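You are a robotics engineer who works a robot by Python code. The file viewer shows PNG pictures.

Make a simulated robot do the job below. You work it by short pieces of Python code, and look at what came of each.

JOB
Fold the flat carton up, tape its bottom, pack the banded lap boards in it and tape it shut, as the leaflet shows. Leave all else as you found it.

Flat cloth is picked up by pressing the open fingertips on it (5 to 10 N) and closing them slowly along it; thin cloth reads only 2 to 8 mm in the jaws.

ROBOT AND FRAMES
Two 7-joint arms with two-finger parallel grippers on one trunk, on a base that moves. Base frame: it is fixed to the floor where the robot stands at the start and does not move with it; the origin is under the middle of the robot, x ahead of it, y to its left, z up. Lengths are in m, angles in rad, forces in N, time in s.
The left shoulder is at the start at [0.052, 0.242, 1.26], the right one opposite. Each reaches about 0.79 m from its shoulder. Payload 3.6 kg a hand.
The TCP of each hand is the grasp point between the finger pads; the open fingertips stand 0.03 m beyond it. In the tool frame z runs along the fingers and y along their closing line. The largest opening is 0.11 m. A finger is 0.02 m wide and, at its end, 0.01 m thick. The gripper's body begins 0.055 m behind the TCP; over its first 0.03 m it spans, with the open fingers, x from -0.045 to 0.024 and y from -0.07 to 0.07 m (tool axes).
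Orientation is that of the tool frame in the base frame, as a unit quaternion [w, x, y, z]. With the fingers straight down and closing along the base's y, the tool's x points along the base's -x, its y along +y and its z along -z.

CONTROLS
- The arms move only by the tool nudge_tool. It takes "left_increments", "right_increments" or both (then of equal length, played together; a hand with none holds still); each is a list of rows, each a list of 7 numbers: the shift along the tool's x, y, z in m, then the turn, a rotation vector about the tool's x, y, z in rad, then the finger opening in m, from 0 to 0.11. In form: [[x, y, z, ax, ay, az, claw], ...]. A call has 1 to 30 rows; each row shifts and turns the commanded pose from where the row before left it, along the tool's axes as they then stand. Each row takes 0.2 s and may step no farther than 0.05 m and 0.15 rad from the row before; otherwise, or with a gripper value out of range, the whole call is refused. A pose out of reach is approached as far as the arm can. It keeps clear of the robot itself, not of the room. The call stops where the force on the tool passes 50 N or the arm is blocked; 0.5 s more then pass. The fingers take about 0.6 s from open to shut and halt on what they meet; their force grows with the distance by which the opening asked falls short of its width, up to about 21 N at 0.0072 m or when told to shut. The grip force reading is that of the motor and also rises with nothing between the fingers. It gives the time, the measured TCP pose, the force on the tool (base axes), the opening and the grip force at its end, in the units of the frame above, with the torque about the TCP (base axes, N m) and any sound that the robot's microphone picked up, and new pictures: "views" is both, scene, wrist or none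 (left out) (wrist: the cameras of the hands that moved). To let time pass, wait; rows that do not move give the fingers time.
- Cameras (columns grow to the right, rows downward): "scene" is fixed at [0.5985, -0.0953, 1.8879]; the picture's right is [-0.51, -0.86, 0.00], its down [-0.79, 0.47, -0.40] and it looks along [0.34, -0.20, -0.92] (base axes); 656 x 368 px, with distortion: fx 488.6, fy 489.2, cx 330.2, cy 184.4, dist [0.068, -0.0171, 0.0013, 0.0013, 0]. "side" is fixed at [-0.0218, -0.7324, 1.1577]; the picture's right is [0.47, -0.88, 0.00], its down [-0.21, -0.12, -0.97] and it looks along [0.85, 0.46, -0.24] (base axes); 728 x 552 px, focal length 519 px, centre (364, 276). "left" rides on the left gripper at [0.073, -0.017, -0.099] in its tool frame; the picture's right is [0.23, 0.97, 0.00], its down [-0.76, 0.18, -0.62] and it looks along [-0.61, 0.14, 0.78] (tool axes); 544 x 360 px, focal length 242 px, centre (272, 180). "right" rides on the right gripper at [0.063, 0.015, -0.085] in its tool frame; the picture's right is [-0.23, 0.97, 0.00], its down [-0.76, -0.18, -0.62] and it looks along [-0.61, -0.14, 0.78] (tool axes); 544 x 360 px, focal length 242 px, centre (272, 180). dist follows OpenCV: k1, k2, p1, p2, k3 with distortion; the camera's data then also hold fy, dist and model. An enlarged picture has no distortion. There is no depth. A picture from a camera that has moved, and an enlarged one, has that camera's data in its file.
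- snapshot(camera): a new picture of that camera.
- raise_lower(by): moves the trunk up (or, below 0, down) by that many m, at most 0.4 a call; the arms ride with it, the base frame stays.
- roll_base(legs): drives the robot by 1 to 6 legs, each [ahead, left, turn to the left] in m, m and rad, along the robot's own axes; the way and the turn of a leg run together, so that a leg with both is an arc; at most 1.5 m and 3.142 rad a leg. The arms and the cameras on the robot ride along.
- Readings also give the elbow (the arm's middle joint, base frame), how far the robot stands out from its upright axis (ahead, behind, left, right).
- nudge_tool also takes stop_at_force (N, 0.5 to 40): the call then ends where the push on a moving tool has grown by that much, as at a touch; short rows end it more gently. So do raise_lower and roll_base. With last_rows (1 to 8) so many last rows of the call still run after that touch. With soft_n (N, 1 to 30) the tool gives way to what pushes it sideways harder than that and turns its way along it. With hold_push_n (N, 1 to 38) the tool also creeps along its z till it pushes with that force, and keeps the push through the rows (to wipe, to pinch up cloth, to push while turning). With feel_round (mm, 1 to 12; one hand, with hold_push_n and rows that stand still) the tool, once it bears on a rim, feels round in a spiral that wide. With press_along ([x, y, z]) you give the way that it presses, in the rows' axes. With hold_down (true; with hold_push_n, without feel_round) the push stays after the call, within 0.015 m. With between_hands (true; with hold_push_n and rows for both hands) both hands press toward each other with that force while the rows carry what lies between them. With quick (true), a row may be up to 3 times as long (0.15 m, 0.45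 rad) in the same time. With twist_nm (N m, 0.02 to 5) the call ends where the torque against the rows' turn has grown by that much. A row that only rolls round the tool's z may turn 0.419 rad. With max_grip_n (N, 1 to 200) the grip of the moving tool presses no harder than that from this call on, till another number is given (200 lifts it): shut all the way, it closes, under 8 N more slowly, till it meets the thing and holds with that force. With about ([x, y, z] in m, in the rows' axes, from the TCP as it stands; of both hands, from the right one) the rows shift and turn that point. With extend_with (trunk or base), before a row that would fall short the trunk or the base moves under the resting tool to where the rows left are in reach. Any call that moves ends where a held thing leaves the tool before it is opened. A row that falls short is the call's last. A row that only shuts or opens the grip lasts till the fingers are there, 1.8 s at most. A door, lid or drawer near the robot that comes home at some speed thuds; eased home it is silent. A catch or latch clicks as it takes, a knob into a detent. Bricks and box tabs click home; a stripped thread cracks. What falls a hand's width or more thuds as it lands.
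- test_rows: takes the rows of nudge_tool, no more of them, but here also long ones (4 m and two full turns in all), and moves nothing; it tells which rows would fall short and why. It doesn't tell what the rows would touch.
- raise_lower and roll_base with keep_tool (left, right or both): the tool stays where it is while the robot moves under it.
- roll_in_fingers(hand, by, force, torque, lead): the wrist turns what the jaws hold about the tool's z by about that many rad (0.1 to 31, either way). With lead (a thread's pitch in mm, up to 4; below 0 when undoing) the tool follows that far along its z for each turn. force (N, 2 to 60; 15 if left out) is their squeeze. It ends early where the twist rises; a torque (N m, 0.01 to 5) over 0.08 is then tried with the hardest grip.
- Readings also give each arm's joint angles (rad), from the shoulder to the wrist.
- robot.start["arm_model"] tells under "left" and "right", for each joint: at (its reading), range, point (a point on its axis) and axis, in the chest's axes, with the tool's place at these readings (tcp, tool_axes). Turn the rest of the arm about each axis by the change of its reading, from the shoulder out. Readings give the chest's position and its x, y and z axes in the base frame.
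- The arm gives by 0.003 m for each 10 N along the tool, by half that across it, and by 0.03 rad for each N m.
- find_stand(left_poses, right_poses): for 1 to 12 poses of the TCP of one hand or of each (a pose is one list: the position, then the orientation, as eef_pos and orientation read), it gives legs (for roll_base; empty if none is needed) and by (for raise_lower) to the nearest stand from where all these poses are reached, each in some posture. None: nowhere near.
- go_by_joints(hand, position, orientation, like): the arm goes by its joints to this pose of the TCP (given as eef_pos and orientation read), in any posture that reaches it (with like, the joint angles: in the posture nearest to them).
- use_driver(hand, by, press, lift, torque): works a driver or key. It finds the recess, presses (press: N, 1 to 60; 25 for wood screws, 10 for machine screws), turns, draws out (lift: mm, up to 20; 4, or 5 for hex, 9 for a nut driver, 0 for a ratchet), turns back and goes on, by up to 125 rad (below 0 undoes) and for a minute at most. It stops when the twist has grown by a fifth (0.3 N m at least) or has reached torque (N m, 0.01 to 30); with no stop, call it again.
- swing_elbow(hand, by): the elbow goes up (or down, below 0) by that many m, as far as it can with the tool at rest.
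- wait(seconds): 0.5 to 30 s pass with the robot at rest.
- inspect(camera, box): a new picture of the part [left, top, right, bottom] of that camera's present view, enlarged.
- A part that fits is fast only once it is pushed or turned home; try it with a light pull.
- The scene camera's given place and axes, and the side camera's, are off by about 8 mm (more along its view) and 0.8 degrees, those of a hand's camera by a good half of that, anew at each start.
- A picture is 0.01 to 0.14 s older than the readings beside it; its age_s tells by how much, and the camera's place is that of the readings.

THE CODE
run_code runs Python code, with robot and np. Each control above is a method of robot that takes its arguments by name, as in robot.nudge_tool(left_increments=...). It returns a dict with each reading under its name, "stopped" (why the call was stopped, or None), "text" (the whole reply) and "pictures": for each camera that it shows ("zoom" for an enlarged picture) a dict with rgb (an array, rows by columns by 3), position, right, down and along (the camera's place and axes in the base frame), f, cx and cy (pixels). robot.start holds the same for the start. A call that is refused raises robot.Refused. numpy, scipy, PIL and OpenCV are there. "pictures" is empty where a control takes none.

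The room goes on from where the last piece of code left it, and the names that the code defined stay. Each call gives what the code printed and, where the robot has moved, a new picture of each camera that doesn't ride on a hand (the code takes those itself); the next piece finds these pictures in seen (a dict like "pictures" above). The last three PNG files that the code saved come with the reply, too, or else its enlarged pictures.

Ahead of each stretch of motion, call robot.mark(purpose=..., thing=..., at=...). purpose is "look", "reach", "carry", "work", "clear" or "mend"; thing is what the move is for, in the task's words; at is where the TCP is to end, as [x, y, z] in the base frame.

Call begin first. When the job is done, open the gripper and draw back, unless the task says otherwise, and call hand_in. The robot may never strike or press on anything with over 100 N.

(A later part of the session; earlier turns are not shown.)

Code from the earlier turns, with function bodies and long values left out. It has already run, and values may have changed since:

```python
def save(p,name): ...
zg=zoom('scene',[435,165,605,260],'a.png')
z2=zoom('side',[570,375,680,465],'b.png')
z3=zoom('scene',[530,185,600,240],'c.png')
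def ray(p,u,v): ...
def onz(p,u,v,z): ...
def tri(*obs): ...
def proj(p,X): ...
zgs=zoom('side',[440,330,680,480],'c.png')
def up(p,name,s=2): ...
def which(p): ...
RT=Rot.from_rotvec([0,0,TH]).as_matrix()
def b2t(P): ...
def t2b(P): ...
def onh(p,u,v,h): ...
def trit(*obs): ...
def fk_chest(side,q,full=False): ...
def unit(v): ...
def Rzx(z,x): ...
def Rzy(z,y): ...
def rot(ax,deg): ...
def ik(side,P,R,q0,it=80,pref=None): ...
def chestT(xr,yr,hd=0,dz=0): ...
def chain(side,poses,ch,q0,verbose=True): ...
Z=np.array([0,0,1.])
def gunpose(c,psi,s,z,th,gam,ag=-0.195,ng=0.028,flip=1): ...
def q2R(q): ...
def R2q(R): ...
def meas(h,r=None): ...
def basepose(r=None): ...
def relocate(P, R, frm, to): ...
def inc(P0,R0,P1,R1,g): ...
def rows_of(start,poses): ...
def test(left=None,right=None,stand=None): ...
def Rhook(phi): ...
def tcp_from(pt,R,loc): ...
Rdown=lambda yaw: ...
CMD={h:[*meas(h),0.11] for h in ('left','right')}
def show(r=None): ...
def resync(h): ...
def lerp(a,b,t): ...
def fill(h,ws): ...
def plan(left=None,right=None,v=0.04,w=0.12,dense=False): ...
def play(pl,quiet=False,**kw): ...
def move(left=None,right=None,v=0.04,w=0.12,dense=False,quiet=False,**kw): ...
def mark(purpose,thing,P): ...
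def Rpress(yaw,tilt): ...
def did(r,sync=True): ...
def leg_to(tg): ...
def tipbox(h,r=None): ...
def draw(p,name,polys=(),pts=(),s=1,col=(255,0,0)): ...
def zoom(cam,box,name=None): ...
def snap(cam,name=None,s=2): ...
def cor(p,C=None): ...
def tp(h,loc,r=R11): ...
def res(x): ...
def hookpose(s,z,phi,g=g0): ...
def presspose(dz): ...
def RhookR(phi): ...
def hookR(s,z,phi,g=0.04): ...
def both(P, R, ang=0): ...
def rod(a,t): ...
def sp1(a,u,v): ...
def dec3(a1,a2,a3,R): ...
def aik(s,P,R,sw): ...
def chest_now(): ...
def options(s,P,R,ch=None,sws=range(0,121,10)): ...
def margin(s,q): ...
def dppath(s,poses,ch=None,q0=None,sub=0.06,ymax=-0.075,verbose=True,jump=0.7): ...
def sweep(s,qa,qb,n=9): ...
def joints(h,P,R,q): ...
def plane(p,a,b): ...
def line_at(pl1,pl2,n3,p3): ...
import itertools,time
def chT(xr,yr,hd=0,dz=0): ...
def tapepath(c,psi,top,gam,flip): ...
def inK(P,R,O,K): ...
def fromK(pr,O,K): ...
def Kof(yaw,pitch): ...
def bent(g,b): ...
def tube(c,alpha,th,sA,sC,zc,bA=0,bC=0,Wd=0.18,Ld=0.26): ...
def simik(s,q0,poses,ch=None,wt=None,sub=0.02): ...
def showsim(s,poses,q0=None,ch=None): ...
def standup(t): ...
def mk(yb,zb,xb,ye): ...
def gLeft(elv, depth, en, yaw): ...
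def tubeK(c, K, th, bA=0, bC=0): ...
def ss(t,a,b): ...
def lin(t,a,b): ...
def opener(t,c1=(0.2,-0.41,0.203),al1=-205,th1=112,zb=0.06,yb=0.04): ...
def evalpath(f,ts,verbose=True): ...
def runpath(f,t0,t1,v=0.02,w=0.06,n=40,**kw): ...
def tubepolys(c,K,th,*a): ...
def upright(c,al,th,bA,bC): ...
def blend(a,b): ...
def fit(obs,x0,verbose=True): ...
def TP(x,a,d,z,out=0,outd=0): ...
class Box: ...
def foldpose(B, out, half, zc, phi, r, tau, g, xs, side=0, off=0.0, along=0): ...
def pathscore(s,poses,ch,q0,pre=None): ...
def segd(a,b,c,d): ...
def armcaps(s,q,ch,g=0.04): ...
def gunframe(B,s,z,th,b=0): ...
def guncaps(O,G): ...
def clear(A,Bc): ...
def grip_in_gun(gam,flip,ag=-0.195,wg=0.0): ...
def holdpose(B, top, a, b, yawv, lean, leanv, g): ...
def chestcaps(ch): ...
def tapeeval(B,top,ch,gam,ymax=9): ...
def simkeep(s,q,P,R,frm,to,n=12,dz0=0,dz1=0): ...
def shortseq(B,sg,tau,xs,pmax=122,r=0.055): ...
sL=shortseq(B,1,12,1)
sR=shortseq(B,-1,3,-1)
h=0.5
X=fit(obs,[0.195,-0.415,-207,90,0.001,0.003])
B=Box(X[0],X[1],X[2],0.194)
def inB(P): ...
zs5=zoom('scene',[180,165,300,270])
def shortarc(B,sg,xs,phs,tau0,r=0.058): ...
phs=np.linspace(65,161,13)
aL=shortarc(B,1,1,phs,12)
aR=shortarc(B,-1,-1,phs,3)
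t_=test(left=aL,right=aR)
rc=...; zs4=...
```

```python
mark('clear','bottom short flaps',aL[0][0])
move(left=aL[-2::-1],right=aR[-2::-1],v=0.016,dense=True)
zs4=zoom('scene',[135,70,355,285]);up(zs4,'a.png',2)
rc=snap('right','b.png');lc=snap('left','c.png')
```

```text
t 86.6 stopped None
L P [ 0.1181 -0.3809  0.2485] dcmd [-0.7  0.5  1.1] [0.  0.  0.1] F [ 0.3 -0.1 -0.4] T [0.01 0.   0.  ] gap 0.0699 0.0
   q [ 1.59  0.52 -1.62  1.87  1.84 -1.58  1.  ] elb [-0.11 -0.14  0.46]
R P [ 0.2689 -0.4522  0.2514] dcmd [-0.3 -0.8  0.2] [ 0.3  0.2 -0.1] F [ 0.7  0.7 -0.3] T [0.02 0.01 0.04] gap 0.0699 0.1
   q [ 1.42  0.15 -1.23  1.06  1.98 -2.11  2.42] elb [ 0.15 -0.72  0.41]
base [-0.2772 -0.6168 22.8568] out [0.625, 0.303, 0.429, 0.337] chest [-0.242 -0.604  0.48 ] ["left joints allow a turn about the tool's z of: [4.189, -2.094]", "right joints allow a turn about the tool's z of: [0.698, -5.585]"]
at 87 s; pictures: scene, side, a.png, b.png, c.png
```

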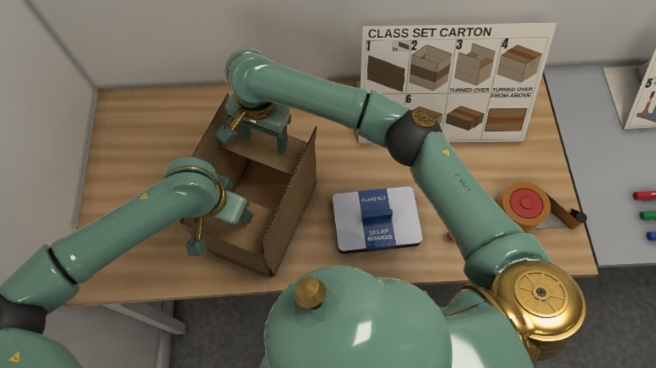

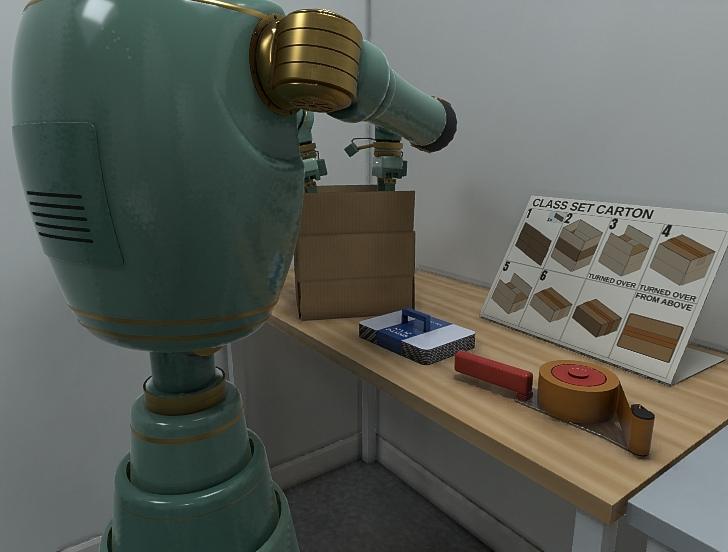

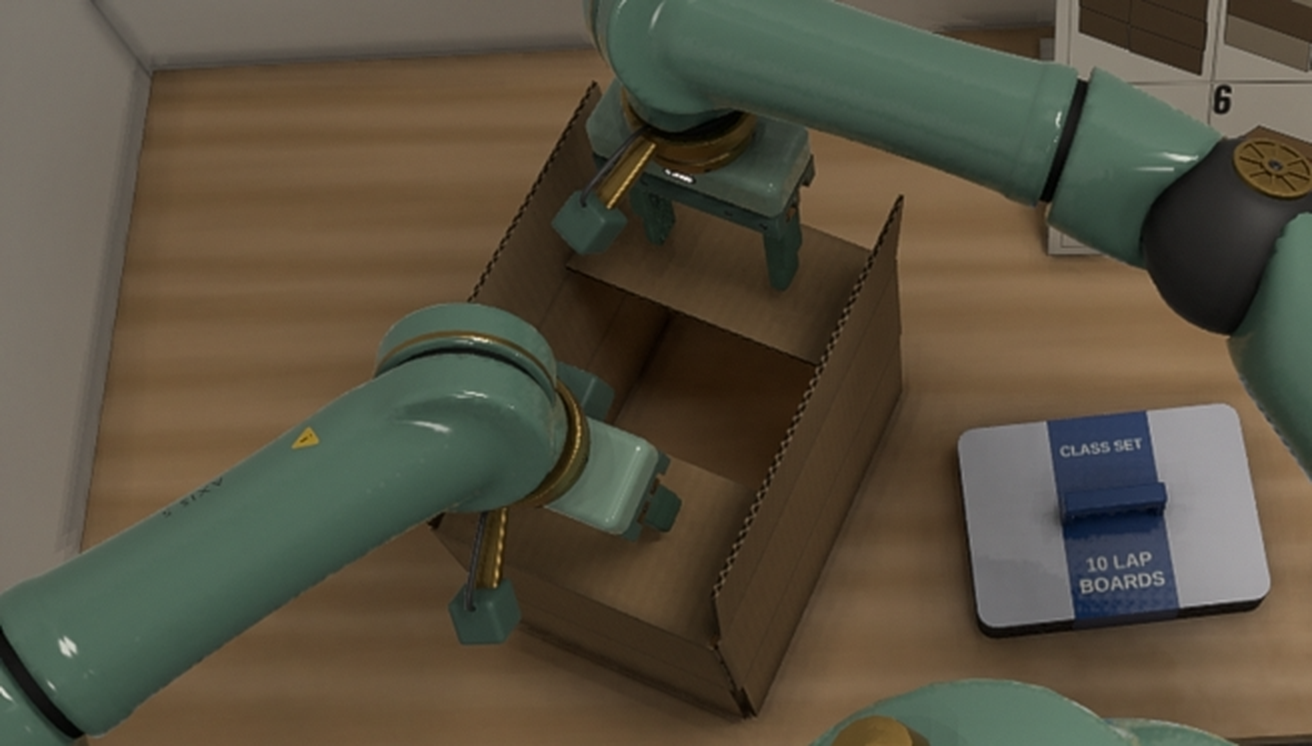

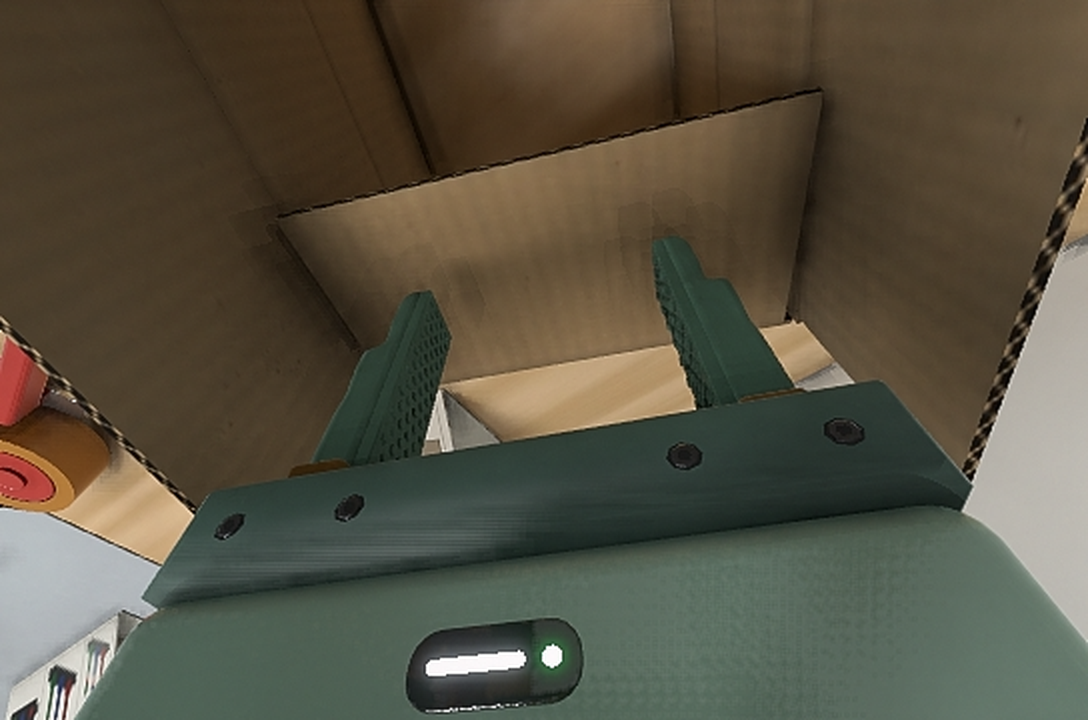

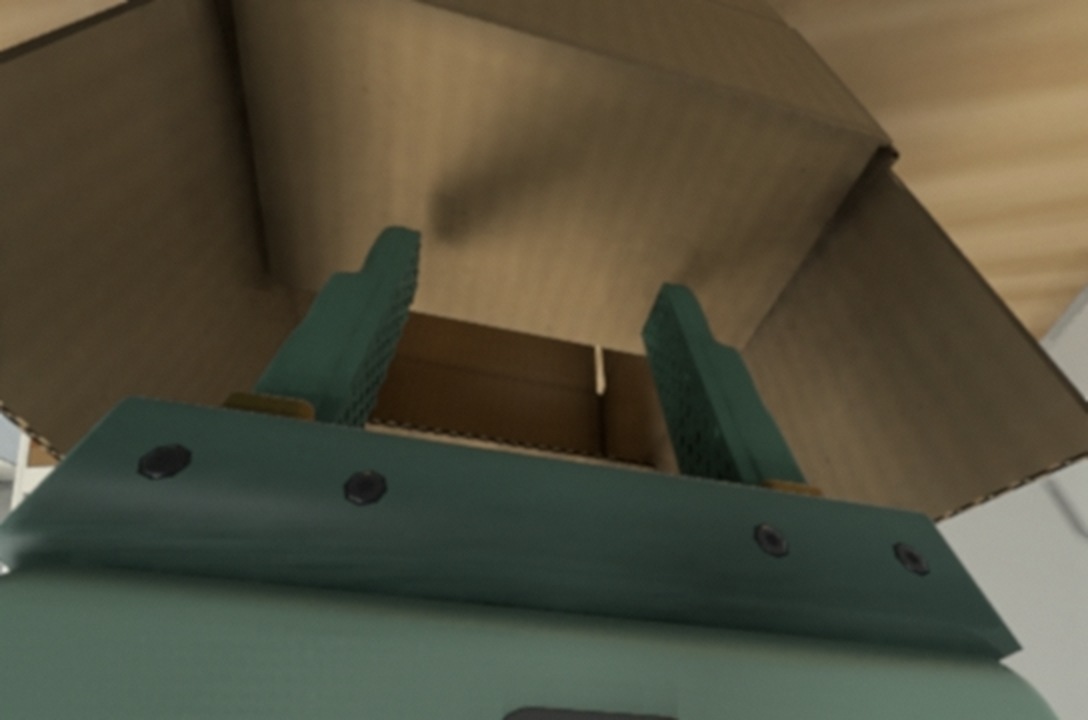

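```python
obs=[(zs4,595*h,83*h,lambda x:TP(x,-.127,-.0915,.282,-x[6])),(zs4,902*h,196*h,lambda x:TP(x,-.127,.0915,.282,x[5])),(zs4,714*h,596*h,lambda x:TP(x,.127,.0915,.282,x[5])),(zs4,717*h,648*h,lambda x:TP(x,.13,.09,.193)),(zs4,753*h,715*h,lambda x:TP(x,.127,.092,0)),(zs4,903*h,392*h,lambda x:TP(x,-.127,.093,0)),(zs4,433*h,524*h,lambda x:TP(x,.13,-.09,.193)),(lc,893*h,152*h,lambda x:TP(x,.131,-.091,.192)),(rc,797*h,319*h,lambda x:TP(x,-.131,-.089,.191))]
X=fit(obs,[0.195,-0.415,-205,88,0.001,0.003,0.001])
B=Box(X[0],X[1],X[2],0.194)
e=trit((rc,821*h,94*h),(zs4,567*h,265*h)); p=inB(e[0]); print(p,e[1],'D angle',np.degrees(np.arctan2(p[0]+0.13,p[2]-0.003-B.zs)))
for nm,pp,uv,sg in (('D',rc,(279*h,218*h),-1),('D',rc,(821*h,94*h),-1),('B',lc,(415*h,311*h),1),('B',lc,(640*h,354*h),1)):
    o,d=ray(cor(pp),*uv); o=inB(b2t(o)); d=RT.T@d; d=np.array([d@B.u,d@B.w,d[2]])
    tt=np.linspace(0.05,0.3,2000); P=o+np.outer(tt,d); rr=np.hypot(P[:,0]-sg*0.13,P[:,2]-B.zs); i=np.where(np.diff(np.sign(rr-0.089)))[0]
    print(nm,[(np.round(P[j],3),round(np.degrees(np.arctan2(0.13-sg*P[j,0],P[j,2]-0.003-B.zs)),1)) for j in i])
```

```text
fit [   0.1981   -0.4164 -205.0046   88.575    -0.0034    0.0087    0.0035] res mm [0.  0.7 1.8 3.3 1.9 2.  0.8 1.7 2.5]
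[-0.0445  0.0866  0.2048] [0.001, 0.001] D angle 82.76843917922993
D [(array([-0.041, -0.09 ,  0.195]), np.float64(89.5)), (array([-0.049, -0.115,  0.155]), np.float64(115.7))]
D [(array([-0.043,  0.083,  0.21 ]), np.float64(79.4)), (array([-0.06 ,  0.116,  0.137]), np.float64(129.1))]
B [(array([ 0.122, -0.028,  0.28 ]), np.float64(5.1)), (array([ 0.042, -0.042,  0.204]), np.float64(83.6))]
B [(array([0.122, 0.007, 0.28 ]), np.float64(5.6)), (array([0.042, 0.045, 0.206]), np.float64(82.2))]
at 87 s; pictures: none, as the robot has not moved
```

```python
phs=np.r_[np.linspace(80,160,9),165,170,175]
aL=shortarc(B,1,1,phs,12); aR=shortarc(B,-1,-1,phs,3)
mark('work','bottom short flaps',aL[-1][0])
move(left=aL[:9],right=aR[:9],v=0.016,dense=True,quiet=True)
move(left=aL[9:],right=aR[9:],v=0.004,dense=True,stop_at_force=6)
did(robot.wait(seconds=1.5),sync=False)
mark('clear','bottom short flaps',aL[0][0])
move(left=aL[-2::-1],right=aR[-2::-1],v=0.018,dense=True)
zs4=zoom('scene',[135,70,355,285]);up(zs4,'a.png',2)
rc=snap('right','b.png');lc=snap('left','c.png')
```

```text
t 89.5 stopped None
L P [ 0.0992 -0.3695  0.1631] dcmd [-1.2 -0.1  1.2] [-0.1  0.3  0.3] F [ 2.  -2.   1.5] T [-0.05 -0.12 -0.07] gap 0.0699 0.0
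   q [ 1.49  0.4  -1.76  1.68  1.91 -1.66  0.97] elb [-0.08 -0.17  0.43]
R P [ 0.2971 -0.4631  0.1633] dcmd [1.2 0.  1. ] [ 0.1 -0.2  0.2] F [-2.2  1.8  0.4] T [ 0.04  0.06 -0.08] gap 0.0699 0.1
   q [ 1.3   0.1  -1.26  0.89  1.67 -1.87  2.17] elb [ 0.14 -0.71  0.38]
base [-0.2772 -0.6168 22.8568] out [0.641, 0.303, 0.403, 0.321] chest [-0.242 -0.604  0.48 ] ["left joints allow a turn about the tool's z of: [4.189, -2.443]", "right joints allow a turn about the tool's z of: [0.873, -5.061]"]
t 91.0 stopped None
L P [ 0.0991 -0.3695  0.163 ] dcmd [-1.1 -0.2  1.3] [-0.1  0.2  0.3] F [ 3.4 -1.9  0.3] T [ 0.   -0.08 -0.1 ] gap 0.0699 0.2
   q [ 1.49  0.4  -1.76  1.68  1.91 -1.66  0.97] elb [-0.08 -0.17  0.43]
R P [ 0.2971 -0.4631  0.1633] dcmd [1.2 0.  1. ] [-0.  -0.2  0.2] F [-2.8  0.4  0.8] T [ 0.05  0.06 -0.09] gap 0.0699 0.0
   q [ 1.3   0.1  -1.26  0.89  1.67 -1.87  2.17] elb [ 0.14 -0.71  0.38]
base [-0.2772 -0.6168 22.8568] out [0.641, 0.303, 0.403, 0.321] chest [-0.242 -0.604  0.48 ] []
t 92.6 stopped None
L P [ 0.1265 -0.3831  0.2324] dcmd [-0.6  0.4  1.3] [ 0.1 -0.1  0.1] F [0.8 0.  0.1] T [-0.02  0.   -0.02] gap 0.0699 0.0
   q [ 1.56  0.49 -1.63  1.82  1.81 -1.55  0.98] elb [-0.1  -0.15  0.45]
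R P [ 0.2652 -0.4487  0.2355] dcmd [ 1.1  0.6 -0.3] [ 0.  -0.2 -0. ] F [-0.5  0.3 -0.3] T [-0.02  0.02  0.01] gap 0.0699 0.0
   q [ 1.38  0.13 -1.22  1.04  1.93 -2.08  2.38] elb [ 0.15 -0.72  0.4 ]
base [-0.2772 -0.6168 22.8568] out [0.623, 0.303, 0.422, 0.332] chest [-0.242 -0.604  0.48 ] ["left joints allow a turn about the tool's z of: [4.014, -2.094]", "right joints allow a turn about the tool's z of: [0.698, -5.411]"]
at 93 s; pictures: scene, side, a.png, b.png, c.png
```

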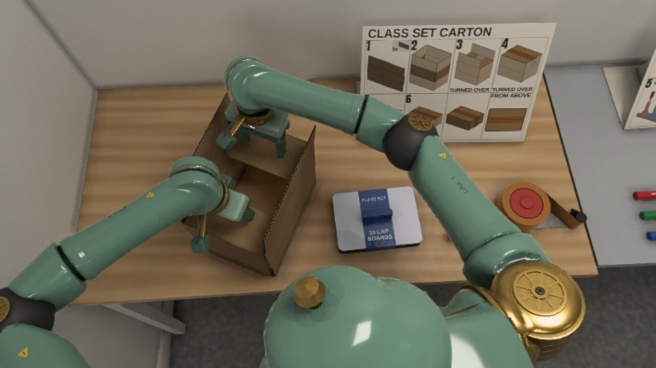

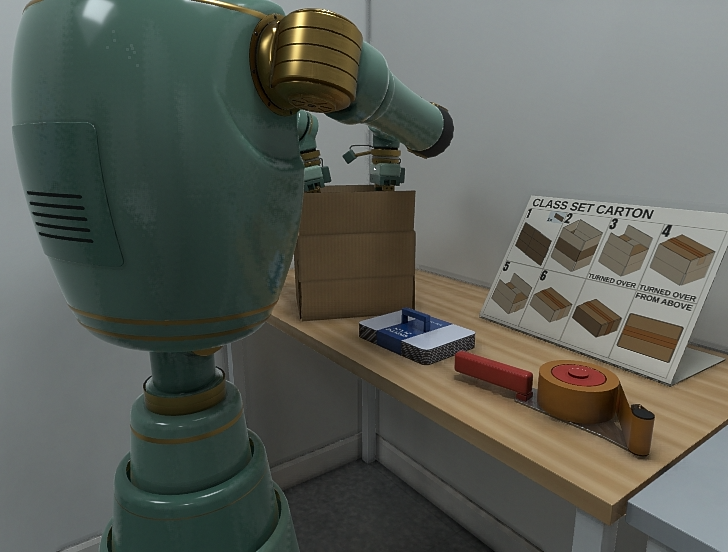

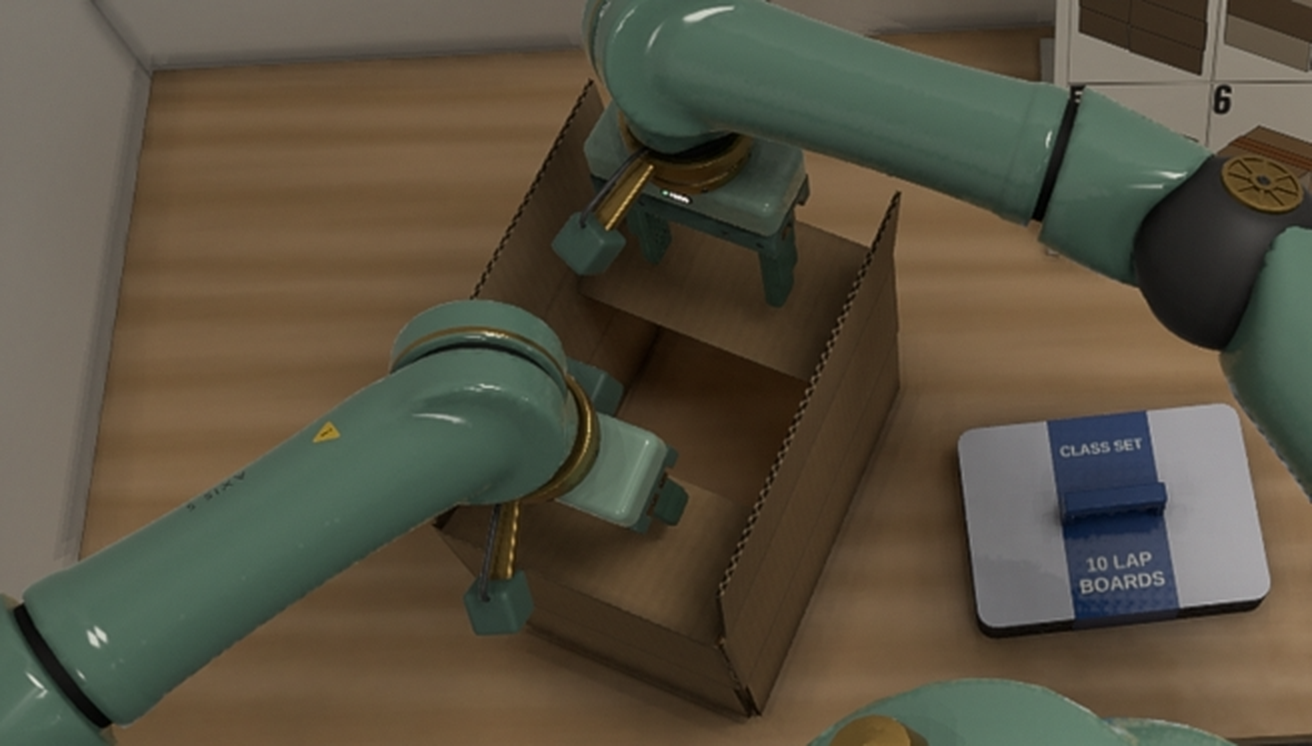

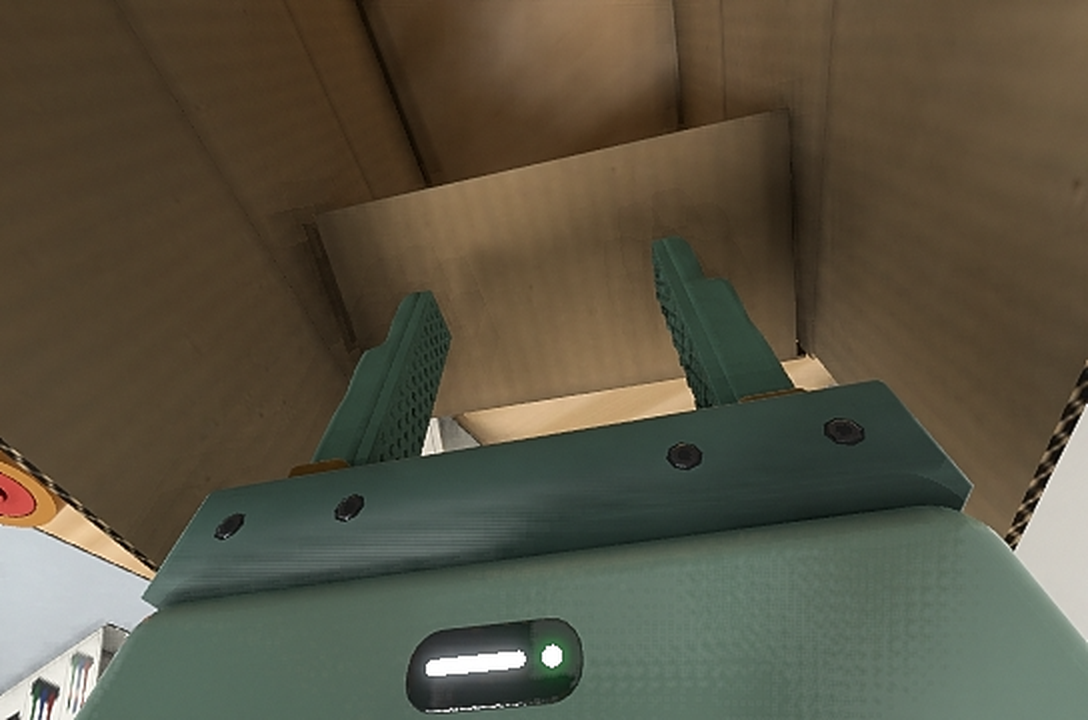

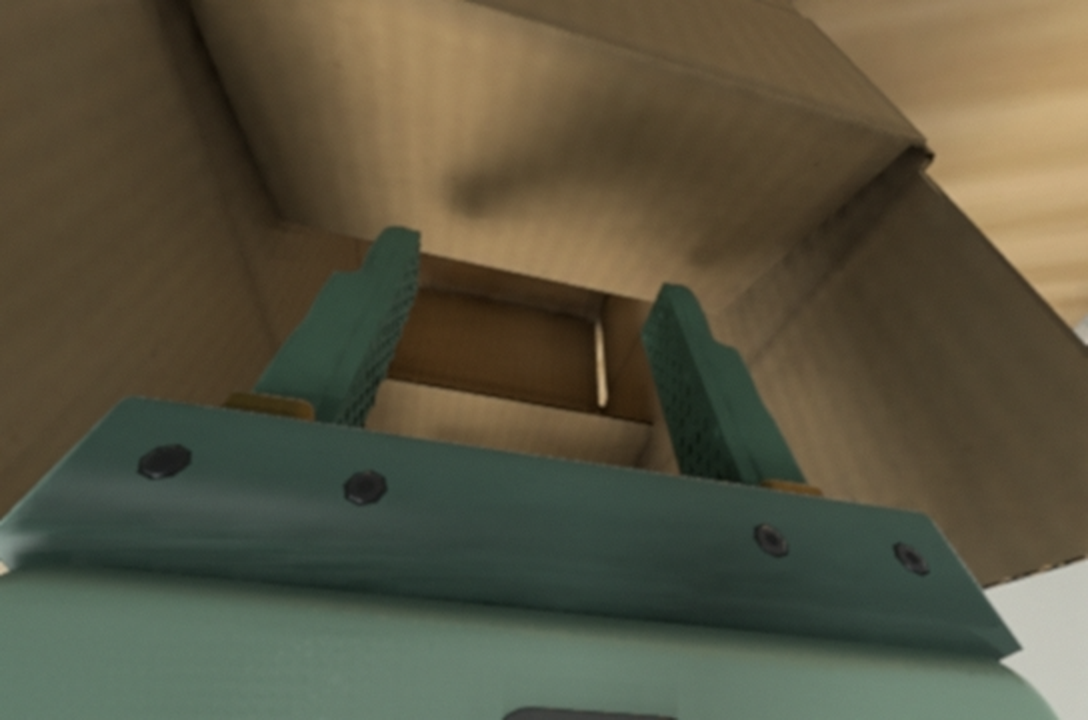

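```python
obs=[(zs4,590*h,81*h,lambda x:TP(x,-.127,-.0915,.282,-x[6])),(zs4,898*h,192*h,lambda x:TP(x,-.127,.0915,.282,x[5])),(zs4,719*h,597*h,lambda x:TP(x,.127,.0915,.282,x[5])),(zs4,722*h,648*h,lambda x:TP(x,.13,.09,.193)),(zs4,757*h,714*h,lambda x:TP(x,.127,.092,0)),(zs4,900*h,387*h,lambda x:TP(x,-.127,.093,0)),(zs4,437*h,526*h,lambda x:TP(x,.13,-.09,.193)),(lc,928*h,153*h,lambda x:TP(x,.131,-.091,.192)),(rc,806*h,354*h,lambda x:TP(x,-.131,-.089,.191))]
X=fit(obs,[0.195,-0.415,-205,88,0.001,0.003,0.001])
B=Box(X[0],X[1],X[2],0.194)
e=trit((rc,788*h,109*h),(zs4,581*h,293*h)); p=inB(e[0]); print(p,e[1],'D angle',np.degrees(np.arctan2(p[0]+0.13,p[2]-0.003-B.zs)))
def flapangle(pp,uv,sg):
    o,d=ray(cor(pp),*uv); o=inB(b2t(o)); d=RT.T@d; d=np.array([d@B.u,d@B.w,d[2]])
    tt=np.linspace(0.05,0.3,2000); P=o+np.outer(tt,d); rr=np.hypot(P[:,0]-sg*0.13,P[:,2]-B.zs); i=np.where(np.diff(np.sign(rr-0.089)))[0]
    print(sg,[(np.round(P[j],3),round(np.degrees(np.arctan2(0.13-sg*P[j,0],P[j,2]-0.003-B.zs)),1)) for j in i])
flapangle(lc,(420*h,252*h),1);flapangle(lc,(640*h,300*h),1);flapangle(lc,(500*h,397*h),-1)
```

```text
fit [   0.1981   -0.4169 -203.9866   88.269    -0.0026    0.008     0.0044] res mm [0.7 0.4 0.6 3.6 2.3 0.1 0.2 0.  0.6]
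[-0.0472  0.0878  0.1656] [0.0007, 0.0007] D angle 108.91930592315066
1 [(array([ 0.045, -0.04 ,  0.165]), np.float64(109.1))]
1 [(array([0.044, 0.048, 0.168]), np.float64(107.1))]
-1 [(array([-0.046,  0.003,  0.161]), np.float64(111.2))]
at 93 s; pictures: none, as the robot has not moved
```

```python
zg2=zoom('side',[600,392,665,440]); up(zg2,'a.png',1.5)
up(z3,'b.png',2); up(zg,'c.png',2)
ro=trit((z3,437,216),(z2,479,237))[0]; print('roller',ro)
print('roller rim',[round(float(np.linalg.norm(onh(z3,u,v,ro[2])-ro)),4) for u,v in ((402,214),(474,220),(432,181),(440,251))])
hub=trit((zg,358,147),(zgs,420,177))[0]; print('hub',hub)
print('blade',trit((z3,373,156),(z2,459,178)),trit((z3,362,187),(z2,399,181)))
print('handle',trit((zg,62,252),(zgs,62,113)),trit((zg,270,207),(zgs,280,178)),trit((zg,72,280),(zgs,48,122)),trit((zg,275,235),(zgs,262,190)))
```

```text
roller [ 0.1254 -1.1504  0.0557]
roller rim [0.0116, 0.0123, 0.0126, 0.0124]
hub [ 0.1661 -1.0362  0.0578]
blade (array([ 0.1483, -1.1349,  0.0549]), [0.0001, 0.0001]) (array([ 0.1373, -1.1282,  0.0549]), [0.0001, 0.0001])
handle (array([ 0.1152, -0.8544,  0.044 ]), [0.0012, 0.0012]) (array([ 0.1356, -0.9811,  0.0458]), [0.0005, 0.0005]) (array([ 0.0988, -0.8583,  0.0437]), [0.0002, 0.0002]) (array([ 0.1194, -0.982 ,  0.0439]), [0.0002, 0.0002])
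at 93 s; pictures: a.png, b.png, c.png
```

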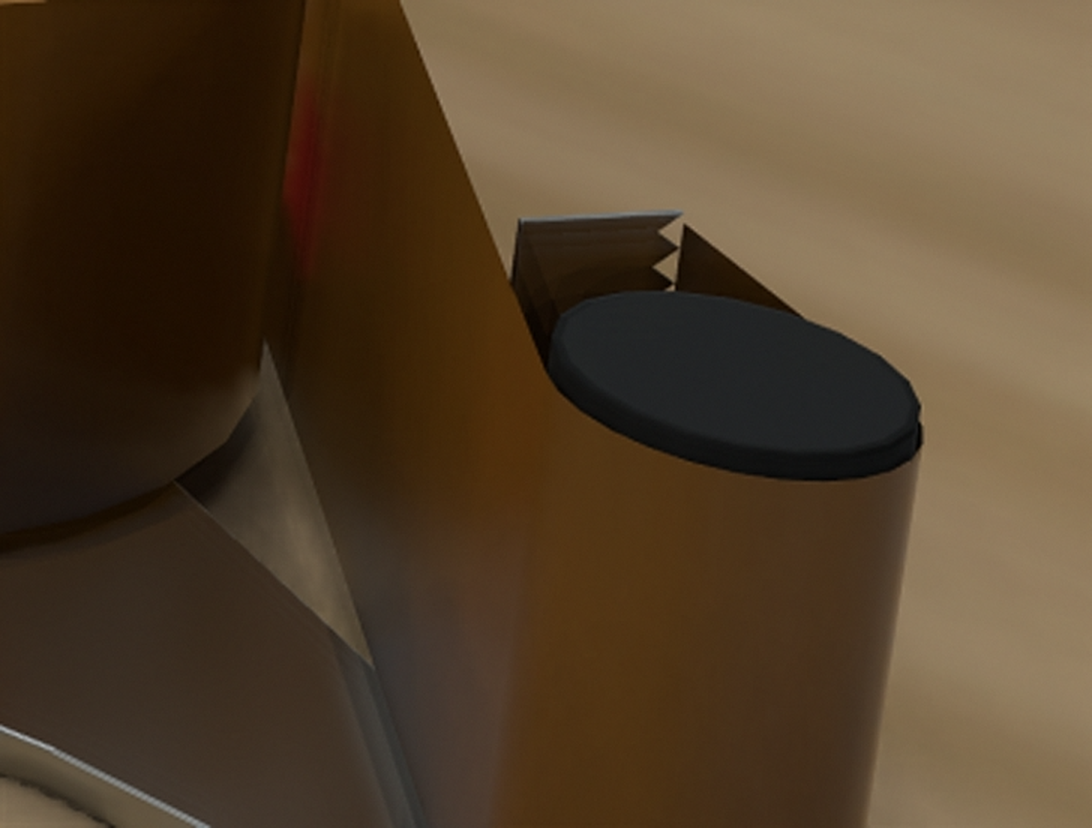

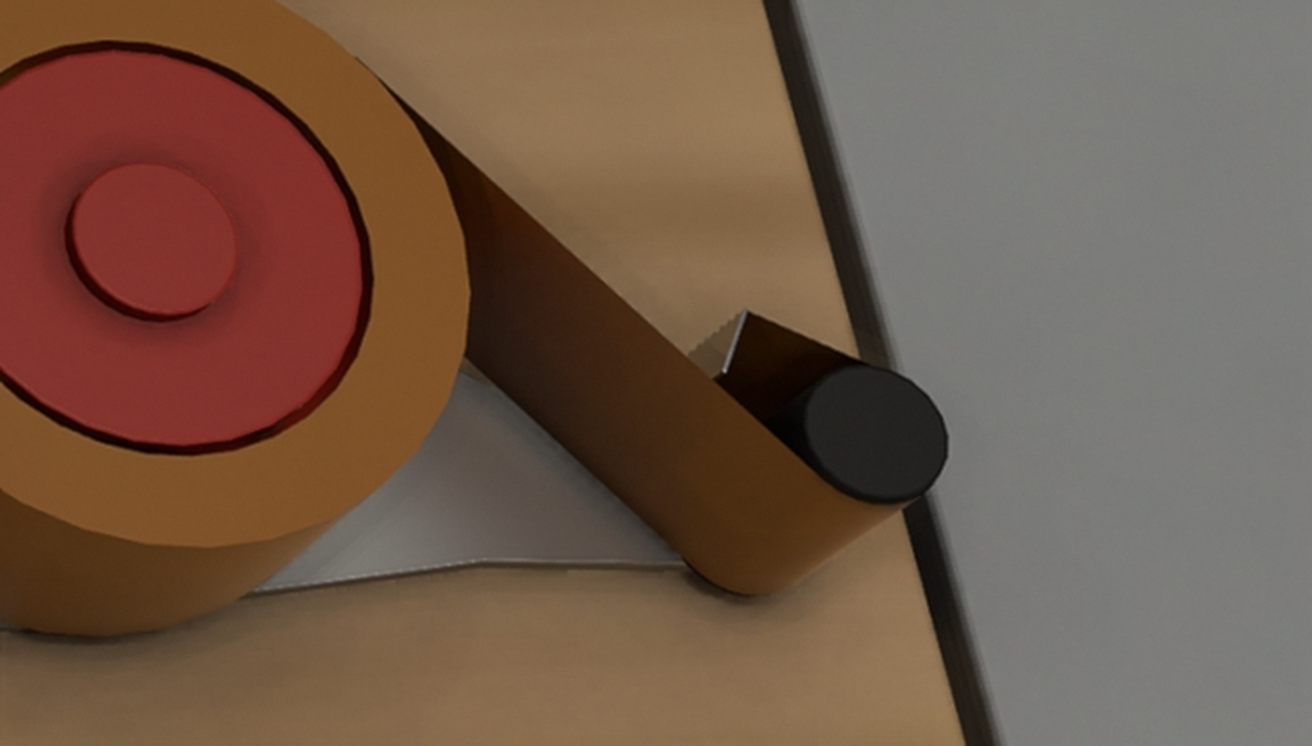

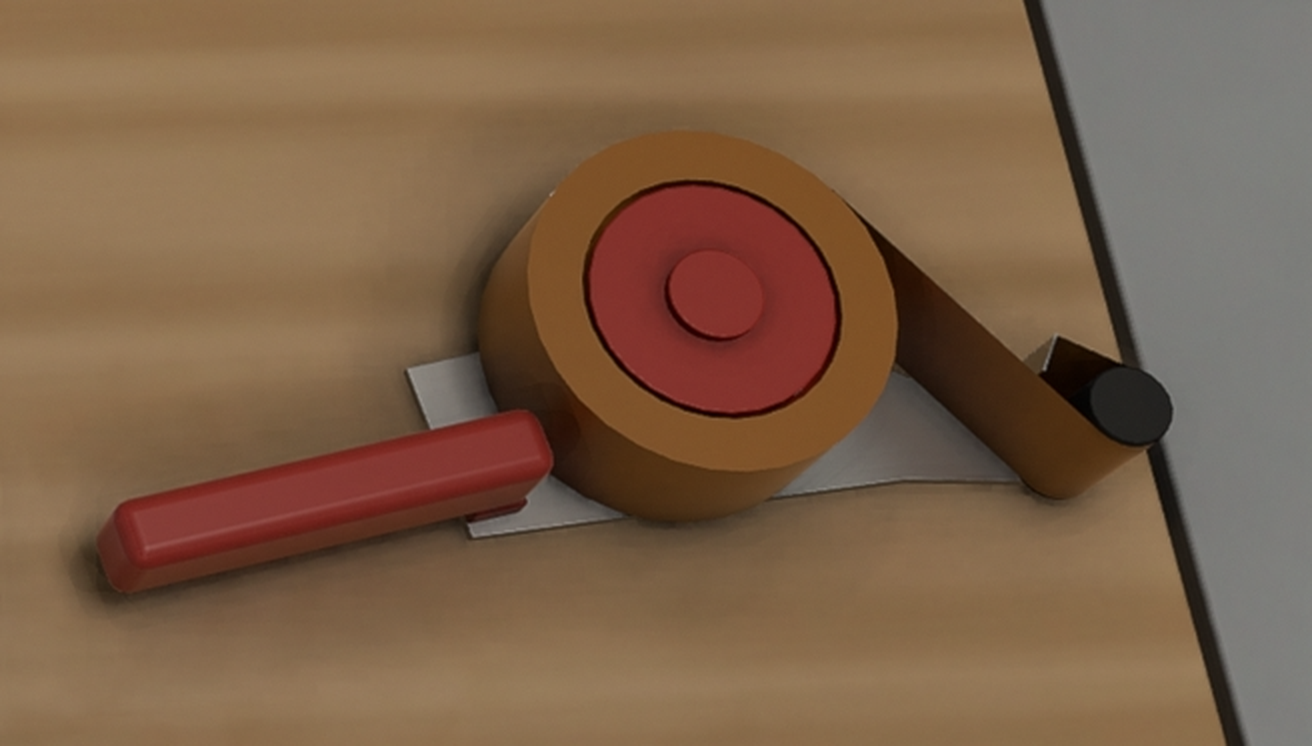

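```python
def grip_in_gun(gam,flip,ag=-0.195,wg=0.0):
    g=np.radians(gam); return np.array([ag,0.0293,wg]),Rzy([np.sin(g),0,-np.cos(g)],[0,flip,0])
GPA=[(-0.146,-0.04,100),(-0.133,0.0125,97),(-0.01,0.0125,88)]
GPB=[(-0.01,0.0125,88),(0.1,0.0125,72),(0.133,0.0125,52),(0.146,-0.045,45),(0.15,-0.045,70)]
def rightside(B,top,ch,gam,GP):
    gg=grip_in_gun(gam,1); RC=[];sc=9
    for s,z,th in GP:
        f=gunframe(B,s,top+z,th); op=options('right',*fromK(gg,*f),ch,(45,70,95))
        if not op: return None
        mm=lambda o:min(o[1][1]+0.4,2.513-o[1][3],2.86-abs(o[1][5]),o[1][3]-0.35)
        o=max(op,key=mm); rc_=armcaps('right',o[1],ch,0.02)+guncaps(*f); RC.append(rc_)
        sc=min(sc,mm(o)*0.12,clear([c for c in rc_ if c[0] not in('up','fore')],chestcaps(ch))[0]+0.01)
    return sc,RC
def leftside(B,top,ch,RC,cands):
    best=(-9,)
    for a,b,yv,le,lv in cands:
        P,R,g=holdpose(B,top,a,b,yv,le,lv,0.03)
        for sw,qq,e,w_ in options('left',P,R,ch,(55,75,95)):
            if e[1]>-0.09 or qq[5]>0: continue
            m=min(qq[3]-0.35,2.513-qq[3],2.86+qq[5])*0.12
            if m<best[0]: continue
            LC=armcaps('left',qq,ch,0.03); c=min(clear(LC,r_) for r_ in RC)
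            if min(c[0],m)>best[0]: best=(round(float(min(c[0],m)),3),c[1],a,le,sw)
    return best
def evalAB(B,top,st_,gam):
    ch=chT(*st_); out=[]
    a=rightside(B,top,ch,gam,GPA); out.append(-9 if a is None or a[0]<0 else min(a[0],leftside(B,top,ch,a[1],[(0.09,0,B.w,le,B.u) for le in (0,20)])[0]))
    b=rightside(B,top,ch,gam,GPB)
    if b is None or b[0]<0: out+=[-9,None]
    else:
        l=leftside(B,top,ch,b[1],[(a_,0.07,B.u,le,B.w) for a_ in (0.0,0.07) for le in (35,50)]); out+=[min(b[0],l[0]),l]
    return out
t0=time.time(); RES=[]
for al,xr,yr,hd,dz,gam in itertools.product((-175,-190),(-0.24,-0.3,-0.36),(-0.56,-0.64),(0,12,24),(0.0,0.12),(0,25)):
    e=evalAB(Box(0.2,-0.42,al,0.194),0.197,(xr,yr,hd,dz),gam); RES.append(((al,xr,yr,hd,dz,gam),e))
print(time.time()-t0)
for nm,key in (('A',lambda r:-r[1][0]),('B',lambda r:-r[1][1]),('both',lambda r:-min(r[1][:2]))):
    print(nm)
    for r_ in sorted(RES,key=key)[:10]: print(r_[0],round(r_[1][0],3),round(r_[1][1],3),r_[1][2])
```

```text
17.079883337020874
A
(-190, -0.24, -0.56, 24, 0.12, 0) 0.066 -9 None
(-190, -0.24, -0.64, 24, 0.12, 25) 0.065 -9 None
(-190, -0.3, -0.56, 24, 0.0, 0) 0.064 -9 None
(-190, -0.24, -0.64, 24, 0.12, 0) 0.064 -9 None
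(-190, -0.3, -0.56, 24, 0.0, 25) 0.063 -9 None
(-190, -0.24, -0.56, 24, 0.12, 25) 0.052 -9 None
(-175, -0.24, -0.56, 24, 0.0, 0) 0.052 -9 None
(-175, -0.24, -0.56, 24, 0.0, 25) 0.052 -9 None
(-190, -0.3, -0.64, 24, 0.0, 0) 0.05 -9 None
(-190, -0.24, -0.56, 12, 0.12, 25) 0.048 -9 None
B
(-175, -0.3, -0.56, 0, 0.12, 0) -9 0.032 (0.032, 'f2-roller', 0.0, 50, 95)
(-175, -0.3, -0.56, 12, 0.12, 0) -9 0.032 (0.032, 'f2-roller', 0.0, 50, 95)
(-175, -0.3, -0.64, 12, 0.12, 0) -9 0.032 (0.032, 'f2-roller', 0.0, 50, 95)
(-190, -0.36, -0.56, 0, 0.0, 0) -9 0.032 (0.032, 'f2-roller', 0.0, 50, 75)
(-175, -0.3, -0.64, 24, 0.12, 0) -9 0.031 (0.031, 'f1-roll', 0.07, 50, 95)
(-175, -0.36, -0.56, 12, 0.12, 0) -9 0.031 (0.031, 'f1-roll', 0.07, 50, 95)
(-175, -0.36, -0.64, 12, 0.0, 0) -9 0.031 (0.031, 'f1-roll', 0.07, 50, 95)
(-190, -0.36, -0.56, 0, 0.12, 0) -9 0.031 (0.031, 'f1-roll', 0.07, 50, 95)
(-190, -0.36, -0.56, 12, 0.0, 0) -9 0.031 (0.031, 'f1-roll', 0.07, 50, 75)
(-190, -0.36, -0.64, 0, 0.0, 0) -9 0.031 (0.031, 'f1-roll', 0.07, 50, 75)
both
(-190, -0.3, -0.56, 24, 0.12, 0) 0.013 0.005 (0.005, 'f1-roll', 0.07, 50, 55)
(-175, -0.24, -0.56, 0, 0.0, 0) -9 -9 None
(-175, -0.24, -0.56, 0, 0.0, 25) -9 -9 None
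(-175, -0.24, -0.56, 0, 0.12, 0) -9 -9 None
(-175, -0.24, -0.56, 0, 0.12, 25) -9 -9 None
(-175, -0.24, -0.56, 12, 0.0, 0) -9 -9 None
(-175, -0.24, -0.56, 12, 0.0, 25) -9 -9 None
(-175, -0.24, -0.56, 12, 0.12, 0) -9 -9 None
(-175, -0.24, -0.56, 12, 0.12, 25) -9 -9 None
(-175, -0.24, -0.56, 24, 0.0, 0) 0.052 -9 None
at 93 s; pictures: none, as the robot has not moved
```

```python
def longseq(B0,B1,sg,pmax=87,r=0.06,shear=0.0,along=0.0,n=12,g=0.09,tau0=6):
    out=[]
    for ph in np.linspace(0,pmax,n):
        t=ss(ph,8,55); Bt=Box(*(B0.c[:2]*(1-t)+B1.c[:2]*t),B0.al*(1-t)+B1.al*t,B0.zl)
        P,R,g_=foldpose(Bt,sg*Bt.w,0.09,Bt.zl,ph,r,tau0+(25-tau0)*lin(ph,0,80),g,1)
        out.append((P+(along+sg*shear*t)*Bt.u,R,g_))
    return out
B1=Box(0.195,-0.42,-190,0.194)
lL=longseq(B,B1,1,shear=0.0027); lR=longseq(B,B1,-1,shear=0.0027)
Pl,Rl=CMD['left'][:2]; Pr,Rr=CMD['right'][:2]
def pre(P,R,first,sg):
    f=(first[0]+sg*0.016*B.w,first[1],first[2]); m=lerp((P,R,0.07),f,0.2)
    return [(np.r_[(P*0.85+f[0]*0.15)[:2],0.335],m[1],0.08),(np.r_[(P*0.4+f[0]*0.6)[:2]+sg*0.012*B.w[:2],0.34],lerp((P,R,0),f,0.7)[1],0.09),(np.r_[f[0][:2],0.33],f[1],f[2]),f]
pL=pre(Pl,Rl,lL[0],1); pR=pre(Pr,Rr,lR[0],-1)
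oL=showsim('left',pL+lL[::3]+lL[-1:]); oR=showsim('right',pR+lR[::3]+lR[-1:])
print([np.round(clear(armcaps('left',a[0],chest_now(),0.09),armcaps('right',b[0],chest_now(),0.09))[0],3) for a,b in zip(oL,oR)])
t_=test(left=pL+lL,right=pR+lR)
```

```text
l [ 1.73  0.48 -1.53  1.72  2.15 -1.74  0.63] m 0.71 elb [-0.1  -0.15  0.5 ] wr [ 0.12 -0.35  0.52] err 0.000
l [ 1.65  0.32 -1.38  1.23  2.28 -2.04 -0.33] m 0.58 elb [-0.06 -0.19  0.48] wr [ 0.2  -0.3   0.53] err 0.000
l [ 1.63  0.09 -1.28  0.73  2.21 -2.19 -0.98] m 0.49 elb [-0.03 -0.25  0.48] wr [ 0.26 -0.29  0.52] err 0.000
l [ 1.55  0.1  -1.29  0.75  2.11 -2.09 -1.04] m 0.50 elb [-0.03 -0.25  0.45] wr [ 0.26 -0.29  0.47] err 0.000
l [ 1.54  0.12 -1.3   0.84  2.12 -2.09 -0.97] m 0.52 elb [-0.03 -0.25  0.45] wr [ 0.25 -0.3   0.47] err 0.000
l [ 1.52  0.16 -1.29  0.95  2.22 -2.09 -0.84] m 0.56 elb [-0.04 -0.23  0.44] wr [ 0.24 -0.3   0.47] err 0.000
l [ 1.46  0.25 -1.29  1.13  2.23 -1.97 -0.65] m 0.63 elb [-0.06 -0.21  0.42] wr [ 0.21 -0.31  0.45] err 0.000
l [ 1.38  0.25 -1.26  1.12  2.22 -1.91 -0.7 ] m 0.64 elb [-0.06 -0.21  0.4 ] wr [ 0.21 -0.3   0.42] err 0.000
l [ 1.35  0.25 -1.24  1.1   2.21 -1.88 -0.74] m 0.65 elb [-0.06 -0.21  0.39] wr [ 0.21 -0.3   0.4 ] err 0.000
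r [ 1.55  0.2  -1.21  1.23  2.22 -2.31  2.34] m 0.56 elb [ 0.17 -0.73  0.45] wr [ 0.25 -0.46  0.52] err 0.000
r [ 1.43  0.38 -1.11  1.71  2.31 -2.46  1.91] m 0.41 elb [ 0.18 -0.79  0.42] wr [ 0.19 -0.52  0.53] err 0.000
r [ 1.32  0.42 -1.04  1.95  2.35 -2.54  1.64] m 0.32 elb [ 0.17 -0.81  0.4 ] wr [ 0.14 -0.55  0.52] err 0.000
r [ 1.16  0.41 -1.    1.96  2.2  -2.55  1.58] m 0.31 elb [ 0.16 -0.81  0.35] wr [ 0.14 -0.55  0.47] err 0.000
r [ 1.17  0.36 -1.    1.89  2.18 -2.56  1.56] m 0.30 elb [ 0.15 -0.79  0.35] wr [ 0.15 -0.53  0.47] err 0.000
r [ 1.06  0.29 -0.86  1.86  2.03 -2.58  1.4 ] m 0.28 elb [ 0.14 -0.78  0.32] wr [ 0.16 -0.53  0.47] err 0.000
r [ 0.9   0.17 -0.65  1.8   1.83 -2.59  1.03] m 0.27 elb [ 0.1  -0.76  0.28] wr [ 0.18 -0.53  0.45] err 0.000
r [ 0.74  0.05 -0.5   1.8   1.55 -2.49  0.75] m 0.37 elb [ 0.06 -0.74  0.24] wr [ 0.18 -0.54  0.42] err 0.000
r [ 0.68  0.02 -0.47  1.8   1.43 -2.4   0.63] m 0.42 elb [ 0.05 -0.74  0.23] wr [ 0.18 -0.54  0.4 ] err 0.000
[np.float64(0.032), np.float64(0.088), np.float64(0.135), np.float64(0.134), np.float64(0.103), np.float64(0.096), np.float64(0.082), np.float64(0.051), np.float64(0.044)]
every row is in reach
at 93 s; pictures: scene, side
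```

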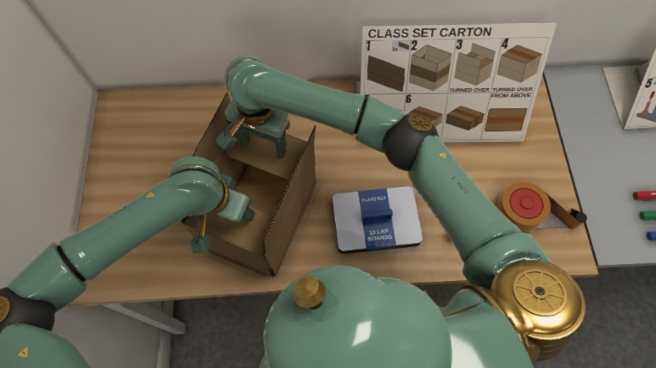

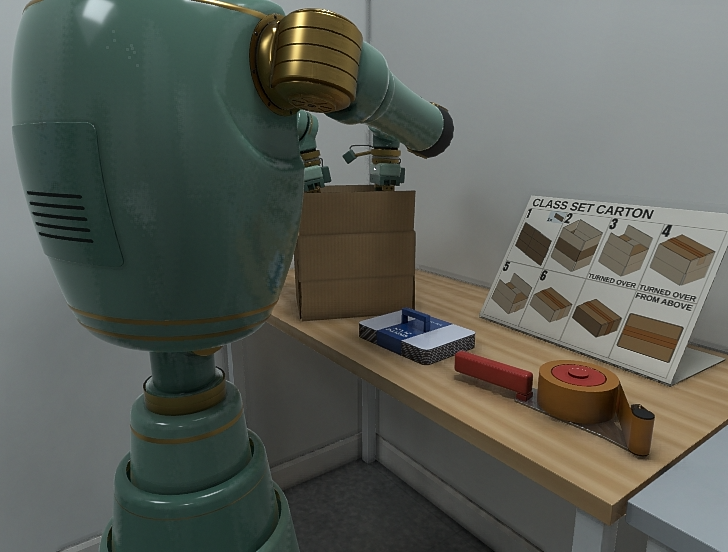

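```python
mark('reach','bottom long flaps',lL[0][0])
move(left=pL,right=pR,v=0.03,w=0.14,quiet=True)
mark('work','bottom long flaps',lL[-1][0])
move(left=lL[:10],right=lR[:10],v=0.009,w=0.05,dense=True)
zs4=zoom('scene',[135,70,355,285]);up(zs4,'a.png',2)
rc=snap('right','b.png');lc=snap('left','c.png')
```

```text
t 99.5 stopped None
L P [ 0.201  -0.3733  0.2476] dcmd [-0.7 -0.8 -3.1] [-0.5  0.1  0.2] F [1.4 2.  5. ] T [-0.06  0.05 -0.03] gap 0.0894 0.0
   q [ 1.38  0.24 -1.25  1.11  2.21 -1.92 -0.7 ] elb [-0.06 -0.22  0.4 ]
R P [ 0.1894 -0.4664  0.248 ] dcmd [ 0.3  0.5 -3.5] [-0.   0.1 -0. ] F [ 0.8 -4.1  4.6] T [-0.07  0.12  0.09] gap 0.0895 0.1
   q [ 0.87  0.23 -0.71  1.79  1.59 -2.22  0.75] elb [ 0.1  -0.78  0.28]
base [-0.2772 -0.6168 22.8568] out [0.624, 0.303, 0.366, 0.361] chest [-0.244 -0.605  0.482] ["left joints allow a turn about the tool's z of: [2.618, -4.189]", "right joints allow a turn about the tool's z of: [2.269, -3.665]"]
at 99 s; pictures: scene, side, a.png, b.png, c.png
```

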